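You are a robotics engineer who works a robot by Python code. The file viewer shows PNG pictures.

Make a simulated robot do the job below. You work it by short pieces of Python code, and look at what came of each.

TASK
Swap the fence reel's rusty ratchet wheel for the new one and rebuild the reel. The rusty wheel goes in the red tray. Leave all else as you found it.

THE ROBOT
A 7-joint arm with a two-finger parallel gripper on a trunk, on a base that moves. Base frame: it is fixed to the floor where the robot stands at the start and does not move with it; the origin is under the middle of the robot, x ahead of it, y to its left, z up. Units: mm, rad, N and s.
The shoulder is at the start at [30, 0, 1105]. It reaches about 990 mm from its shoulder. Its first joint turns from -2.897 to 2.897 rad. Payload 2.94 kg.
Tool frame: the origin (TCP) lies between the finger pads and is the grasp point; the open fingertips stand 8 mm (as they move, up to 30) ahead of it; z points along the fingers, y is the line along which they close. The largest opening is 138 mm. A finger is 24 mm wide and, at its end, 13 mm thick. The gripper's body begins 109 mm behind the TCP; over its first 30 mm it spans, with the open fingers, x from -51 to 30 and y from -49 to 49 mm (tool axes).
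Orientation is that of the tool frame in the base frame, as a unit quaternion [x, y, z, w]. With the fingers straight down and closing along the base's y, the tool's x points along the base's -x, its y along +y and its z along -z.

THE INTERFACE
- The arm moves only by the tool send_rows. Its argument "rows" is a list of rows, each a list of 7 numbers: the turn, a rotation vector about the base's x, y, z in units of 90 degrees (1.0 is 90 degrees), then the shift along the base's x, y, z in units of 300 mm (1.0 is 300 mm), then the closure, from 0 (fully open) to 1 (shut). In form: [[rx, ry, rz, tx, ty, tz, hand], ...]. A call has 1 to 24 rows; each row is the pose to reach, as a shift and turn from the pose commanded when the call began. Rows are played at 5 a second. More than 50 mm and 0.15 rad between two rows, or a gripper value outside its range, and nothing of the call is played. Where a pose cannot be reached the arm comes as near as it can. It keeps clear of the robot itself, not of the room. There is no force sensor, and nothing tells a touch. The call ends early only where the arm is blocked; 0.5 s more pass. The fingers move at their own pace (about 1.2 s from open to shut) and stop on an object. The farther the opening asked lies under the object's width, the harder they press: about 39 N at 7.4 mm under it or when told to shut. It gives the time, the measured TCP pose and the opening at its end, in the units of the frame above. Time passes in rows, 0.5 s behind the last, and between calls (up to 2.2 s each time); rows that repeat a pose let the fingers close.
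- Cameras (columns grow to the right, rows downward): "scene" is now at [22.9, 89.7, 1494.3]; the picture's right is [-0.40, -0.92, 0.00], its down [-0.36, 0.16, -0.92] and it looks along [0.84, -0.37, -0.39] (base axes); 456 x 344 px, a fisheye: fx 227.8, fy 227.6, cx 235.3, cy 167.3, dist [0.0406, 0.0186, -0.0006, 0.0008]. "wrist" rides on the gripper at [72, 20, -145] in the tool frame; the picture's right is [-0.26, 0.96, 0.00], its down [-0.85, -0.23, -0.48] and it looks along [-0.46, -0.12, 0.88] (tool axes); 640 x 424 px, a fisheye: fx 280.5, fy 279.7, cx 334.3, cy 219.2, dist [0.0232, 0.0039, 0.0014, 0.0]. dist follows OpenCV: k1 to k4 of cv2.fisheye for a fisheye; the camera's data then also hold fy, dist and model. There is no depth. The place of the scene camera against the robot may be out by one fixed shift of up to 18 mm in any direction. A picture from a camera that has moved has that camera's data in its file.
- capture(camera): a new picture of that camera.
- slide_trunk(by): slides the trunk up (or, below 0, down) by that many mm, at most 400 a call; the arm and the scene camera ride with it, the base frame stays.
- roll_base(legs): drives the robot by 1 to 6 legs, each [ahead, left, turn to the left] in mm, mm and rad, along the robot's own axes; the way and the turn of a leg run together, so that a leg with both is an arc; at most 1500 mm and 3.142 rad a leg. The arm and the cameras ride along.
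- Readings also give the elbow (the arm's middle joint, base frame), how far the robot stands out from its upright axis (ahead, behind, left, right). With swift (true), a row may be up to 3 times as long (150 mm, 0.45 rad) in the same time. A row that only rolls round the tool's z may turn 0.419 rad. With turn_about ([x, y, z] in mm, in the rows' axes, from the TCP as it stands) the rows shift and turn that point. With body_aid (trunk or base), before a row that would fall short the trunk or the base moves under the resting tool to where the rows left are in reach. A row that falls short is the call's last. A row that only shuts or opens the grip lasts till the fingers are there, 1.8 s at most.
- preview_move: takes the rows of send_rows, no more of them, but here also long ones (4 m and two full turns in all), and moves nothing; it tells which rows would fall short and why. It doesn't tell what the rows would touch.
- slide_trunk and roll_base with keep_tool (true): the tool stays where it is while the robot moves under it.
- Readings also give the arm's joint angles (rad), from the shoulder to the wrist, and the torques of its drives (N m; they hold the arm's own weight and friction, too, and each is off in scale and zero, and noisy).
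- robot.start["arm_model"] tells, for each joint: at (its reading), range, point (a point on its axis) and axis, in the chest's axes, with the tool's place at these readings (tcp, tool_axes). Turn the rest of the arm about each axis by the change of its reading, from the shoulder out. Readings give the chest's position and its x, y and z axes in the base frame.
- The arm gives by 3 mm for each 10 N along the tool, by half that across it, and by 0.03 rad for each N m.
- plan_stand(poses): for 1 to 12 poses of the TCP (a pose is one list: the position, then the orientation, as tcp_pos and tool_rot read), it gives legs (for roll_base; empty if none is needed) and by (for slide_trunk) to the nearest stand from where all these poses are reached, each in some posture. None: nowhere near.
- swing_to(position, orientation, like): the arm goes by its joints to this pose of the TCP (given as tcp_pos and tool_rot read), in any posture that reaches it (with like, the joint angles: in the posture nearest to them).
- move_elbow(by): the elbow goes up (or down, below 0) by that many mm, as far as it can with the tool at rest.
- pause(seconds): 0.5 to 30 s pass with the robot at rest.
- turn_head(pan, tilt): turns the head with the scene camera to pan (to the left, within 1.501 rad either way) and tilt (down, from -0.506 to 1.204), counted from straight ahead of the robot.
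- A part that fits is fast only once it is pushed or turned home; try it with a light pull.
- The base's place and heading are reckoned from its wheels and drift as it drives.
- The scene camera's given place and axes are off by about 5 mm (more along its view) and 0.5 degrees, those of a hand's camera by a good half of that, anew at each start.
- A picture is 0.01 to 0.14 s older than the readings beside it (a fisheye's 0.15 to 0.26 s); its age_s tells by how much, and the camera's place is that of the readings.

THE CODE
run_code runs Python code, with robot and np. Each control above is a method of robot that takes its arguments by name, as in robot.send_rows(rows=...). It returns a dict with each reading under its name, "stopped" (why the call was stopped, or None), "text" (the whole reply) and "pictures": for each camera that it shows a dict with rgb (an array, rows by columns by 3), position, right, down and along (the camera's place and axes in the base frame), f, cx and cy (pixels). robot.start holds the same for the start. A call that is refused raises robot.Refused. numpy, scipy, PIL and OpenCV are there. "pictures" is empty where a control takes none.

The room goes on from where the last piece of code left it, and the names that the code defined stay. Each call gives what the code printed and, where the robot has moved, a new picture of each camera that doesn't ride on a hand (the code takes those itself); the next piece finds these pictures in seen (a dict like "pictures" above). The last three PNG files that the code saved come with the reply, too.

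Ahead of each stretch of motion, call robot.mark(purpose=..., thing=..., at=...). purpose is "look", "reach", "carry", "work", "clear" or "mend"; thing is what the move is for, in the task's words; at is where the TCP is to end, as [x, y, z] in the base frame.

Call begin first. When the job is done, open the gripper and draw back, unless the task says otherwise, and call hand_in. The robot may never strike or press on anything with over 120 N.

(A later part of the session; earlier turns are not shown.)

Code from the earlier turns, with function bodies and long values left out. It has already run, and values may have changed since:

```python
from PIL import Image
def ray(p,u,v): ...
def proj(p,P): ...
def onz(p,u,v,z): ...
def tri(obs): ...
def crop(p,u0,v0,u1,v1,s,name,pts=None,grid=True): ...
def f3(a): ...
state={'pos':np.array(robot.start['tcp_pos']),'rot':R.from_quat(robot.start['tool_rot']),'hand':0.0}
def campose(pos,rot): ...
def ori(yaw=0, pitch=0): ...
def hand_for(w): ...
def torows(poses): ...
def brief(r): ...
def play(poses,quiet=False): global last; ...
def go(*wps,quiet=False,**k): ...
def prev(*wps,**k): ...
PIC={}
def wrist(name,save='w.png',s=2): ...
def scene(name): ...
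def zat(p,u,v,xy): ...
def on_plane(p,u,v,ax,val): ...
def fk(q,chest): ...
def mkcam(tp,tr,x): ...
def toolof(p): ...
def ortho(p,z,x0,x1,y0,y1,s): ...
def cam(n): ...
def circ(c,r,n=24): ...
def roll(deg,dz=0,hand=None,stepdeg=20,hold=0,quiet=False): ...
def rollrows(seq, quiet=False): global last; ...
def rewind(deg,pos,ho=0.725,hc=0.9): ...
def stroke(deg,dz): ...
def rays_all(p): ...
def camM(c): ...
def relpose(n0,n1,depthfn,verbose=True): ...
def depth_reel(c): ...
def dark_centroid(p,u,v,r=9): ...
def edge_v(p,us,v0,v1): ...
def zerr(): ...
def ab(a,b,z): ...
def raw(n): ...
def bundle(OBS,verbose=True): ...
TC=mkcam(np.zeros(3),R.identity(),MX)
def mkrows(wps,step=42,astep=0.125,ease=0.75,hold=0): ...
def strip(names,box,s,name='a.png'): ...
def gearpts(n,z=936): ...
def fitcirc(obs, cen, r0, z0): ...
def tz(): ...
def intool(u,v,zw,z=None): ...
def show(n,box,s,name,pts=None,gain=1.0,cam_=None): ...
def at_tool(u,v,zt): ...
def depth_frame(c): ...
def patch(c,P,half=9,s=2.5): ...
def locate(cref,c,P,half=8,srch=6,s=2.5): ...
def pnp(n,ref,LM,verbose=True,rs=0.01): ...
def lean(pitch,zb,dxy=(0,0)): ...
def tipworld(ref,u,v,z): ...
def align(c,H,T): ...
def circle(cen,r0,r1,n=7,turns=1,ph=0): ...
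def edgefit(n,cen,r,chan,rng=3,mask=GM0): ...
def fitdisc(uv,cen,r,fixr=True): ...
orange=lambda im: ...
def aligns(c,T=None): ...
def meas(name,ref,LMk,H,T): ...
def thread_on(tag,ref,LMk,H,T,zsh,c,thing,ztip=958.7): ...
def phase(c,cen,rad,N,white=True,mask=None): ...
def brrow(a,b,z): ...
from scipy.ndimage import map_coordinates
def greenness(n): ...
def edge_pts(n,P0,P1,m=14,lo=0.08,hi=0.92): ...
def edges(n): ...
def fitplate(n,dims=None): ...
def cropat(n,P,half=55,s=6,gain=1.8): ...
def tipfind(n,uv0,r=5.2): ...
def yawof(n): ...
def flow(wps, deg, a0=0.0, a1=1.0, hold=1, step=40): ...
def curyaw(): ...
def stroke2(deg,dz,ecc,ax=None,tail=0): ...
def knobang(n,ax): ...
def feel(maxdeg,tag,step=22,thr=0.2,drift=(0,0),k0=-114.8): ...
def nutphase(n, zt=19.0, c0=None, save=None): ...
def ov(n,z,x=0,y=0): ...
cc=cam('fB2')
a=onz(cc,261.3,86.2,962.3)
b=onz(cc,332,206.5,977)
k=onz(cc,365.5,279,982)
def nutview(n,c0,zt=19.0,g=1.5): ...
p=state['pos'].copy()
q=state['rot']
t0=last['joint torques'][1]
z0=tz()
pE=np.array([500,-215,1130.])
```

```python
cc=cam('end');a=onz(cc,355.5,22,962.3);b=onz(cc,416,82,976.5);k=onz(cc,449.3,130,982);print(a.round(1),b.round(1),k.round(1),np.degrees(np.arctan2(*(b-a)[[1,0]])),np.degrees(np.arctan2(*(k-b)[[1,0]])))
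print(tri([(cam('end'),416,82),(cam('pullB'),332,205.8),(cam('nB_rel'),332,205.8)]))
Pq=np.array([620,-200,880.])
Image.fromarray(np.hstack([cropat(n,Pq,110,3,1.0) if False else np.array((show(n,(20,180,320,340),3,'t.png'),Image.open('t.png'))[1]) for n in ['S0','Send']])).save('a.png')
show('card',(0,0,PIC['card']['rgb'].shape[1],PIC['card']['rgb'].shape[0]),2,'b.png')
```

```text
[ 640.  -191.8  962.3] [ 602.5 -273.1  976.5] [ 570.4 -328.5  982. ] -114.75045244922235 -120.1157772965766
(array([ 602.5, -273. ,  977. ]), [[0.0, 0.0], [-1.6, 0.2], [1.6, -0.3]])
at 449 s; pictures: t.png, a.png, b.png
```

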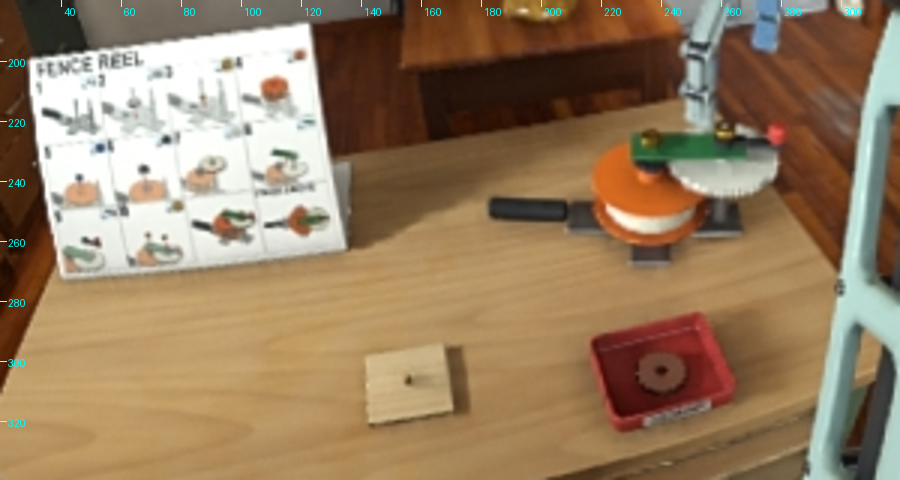

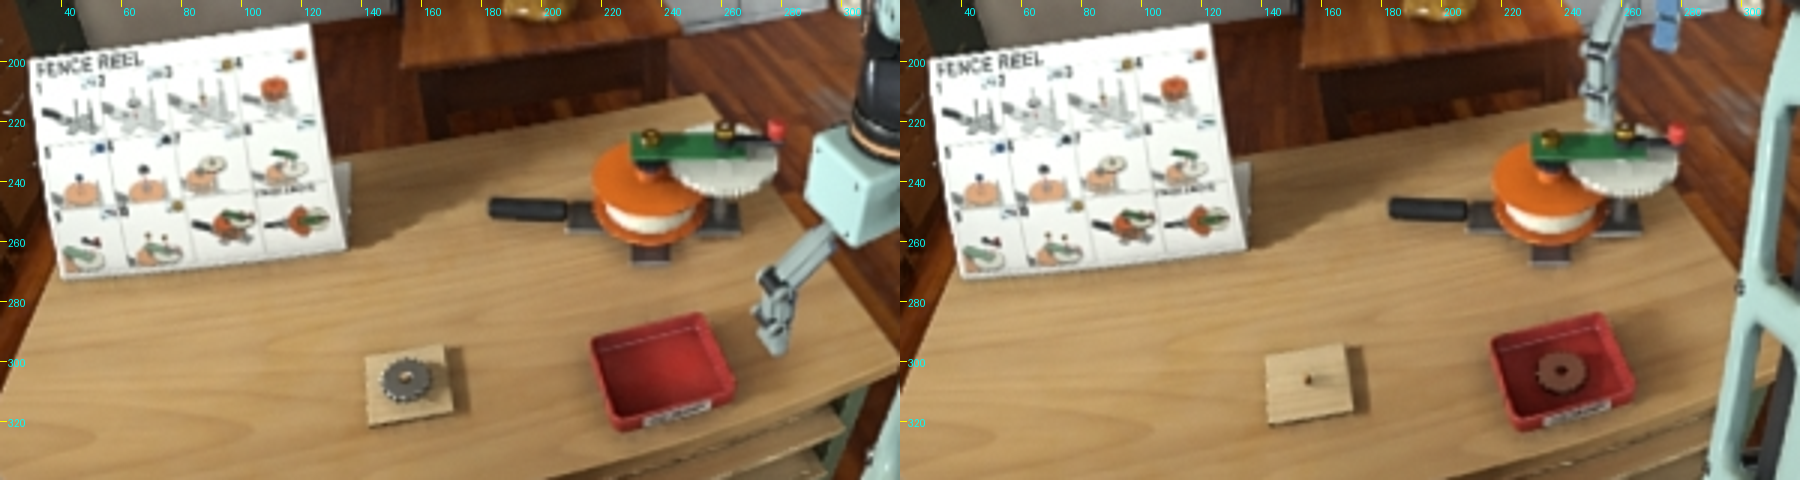

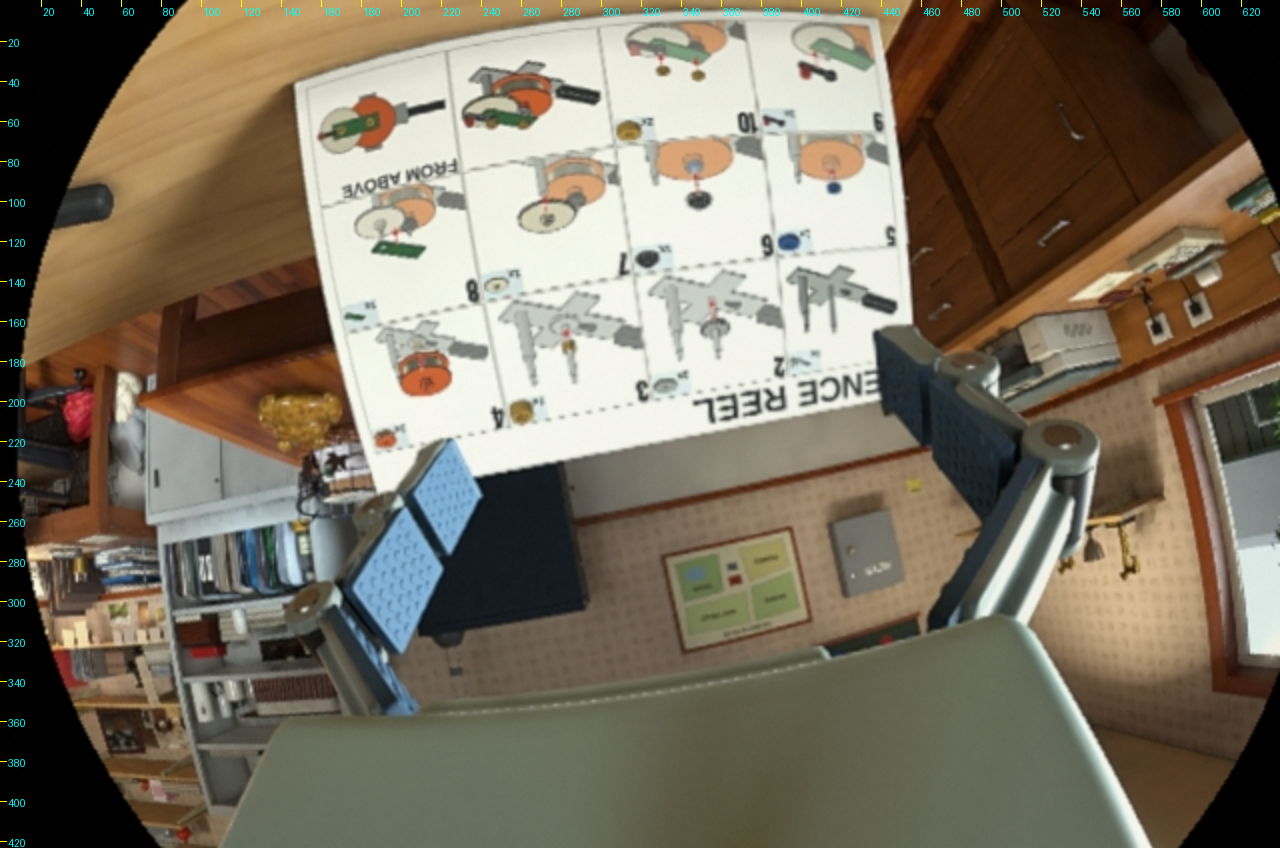

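Request:
hand_in()

```text
Handed in.
```

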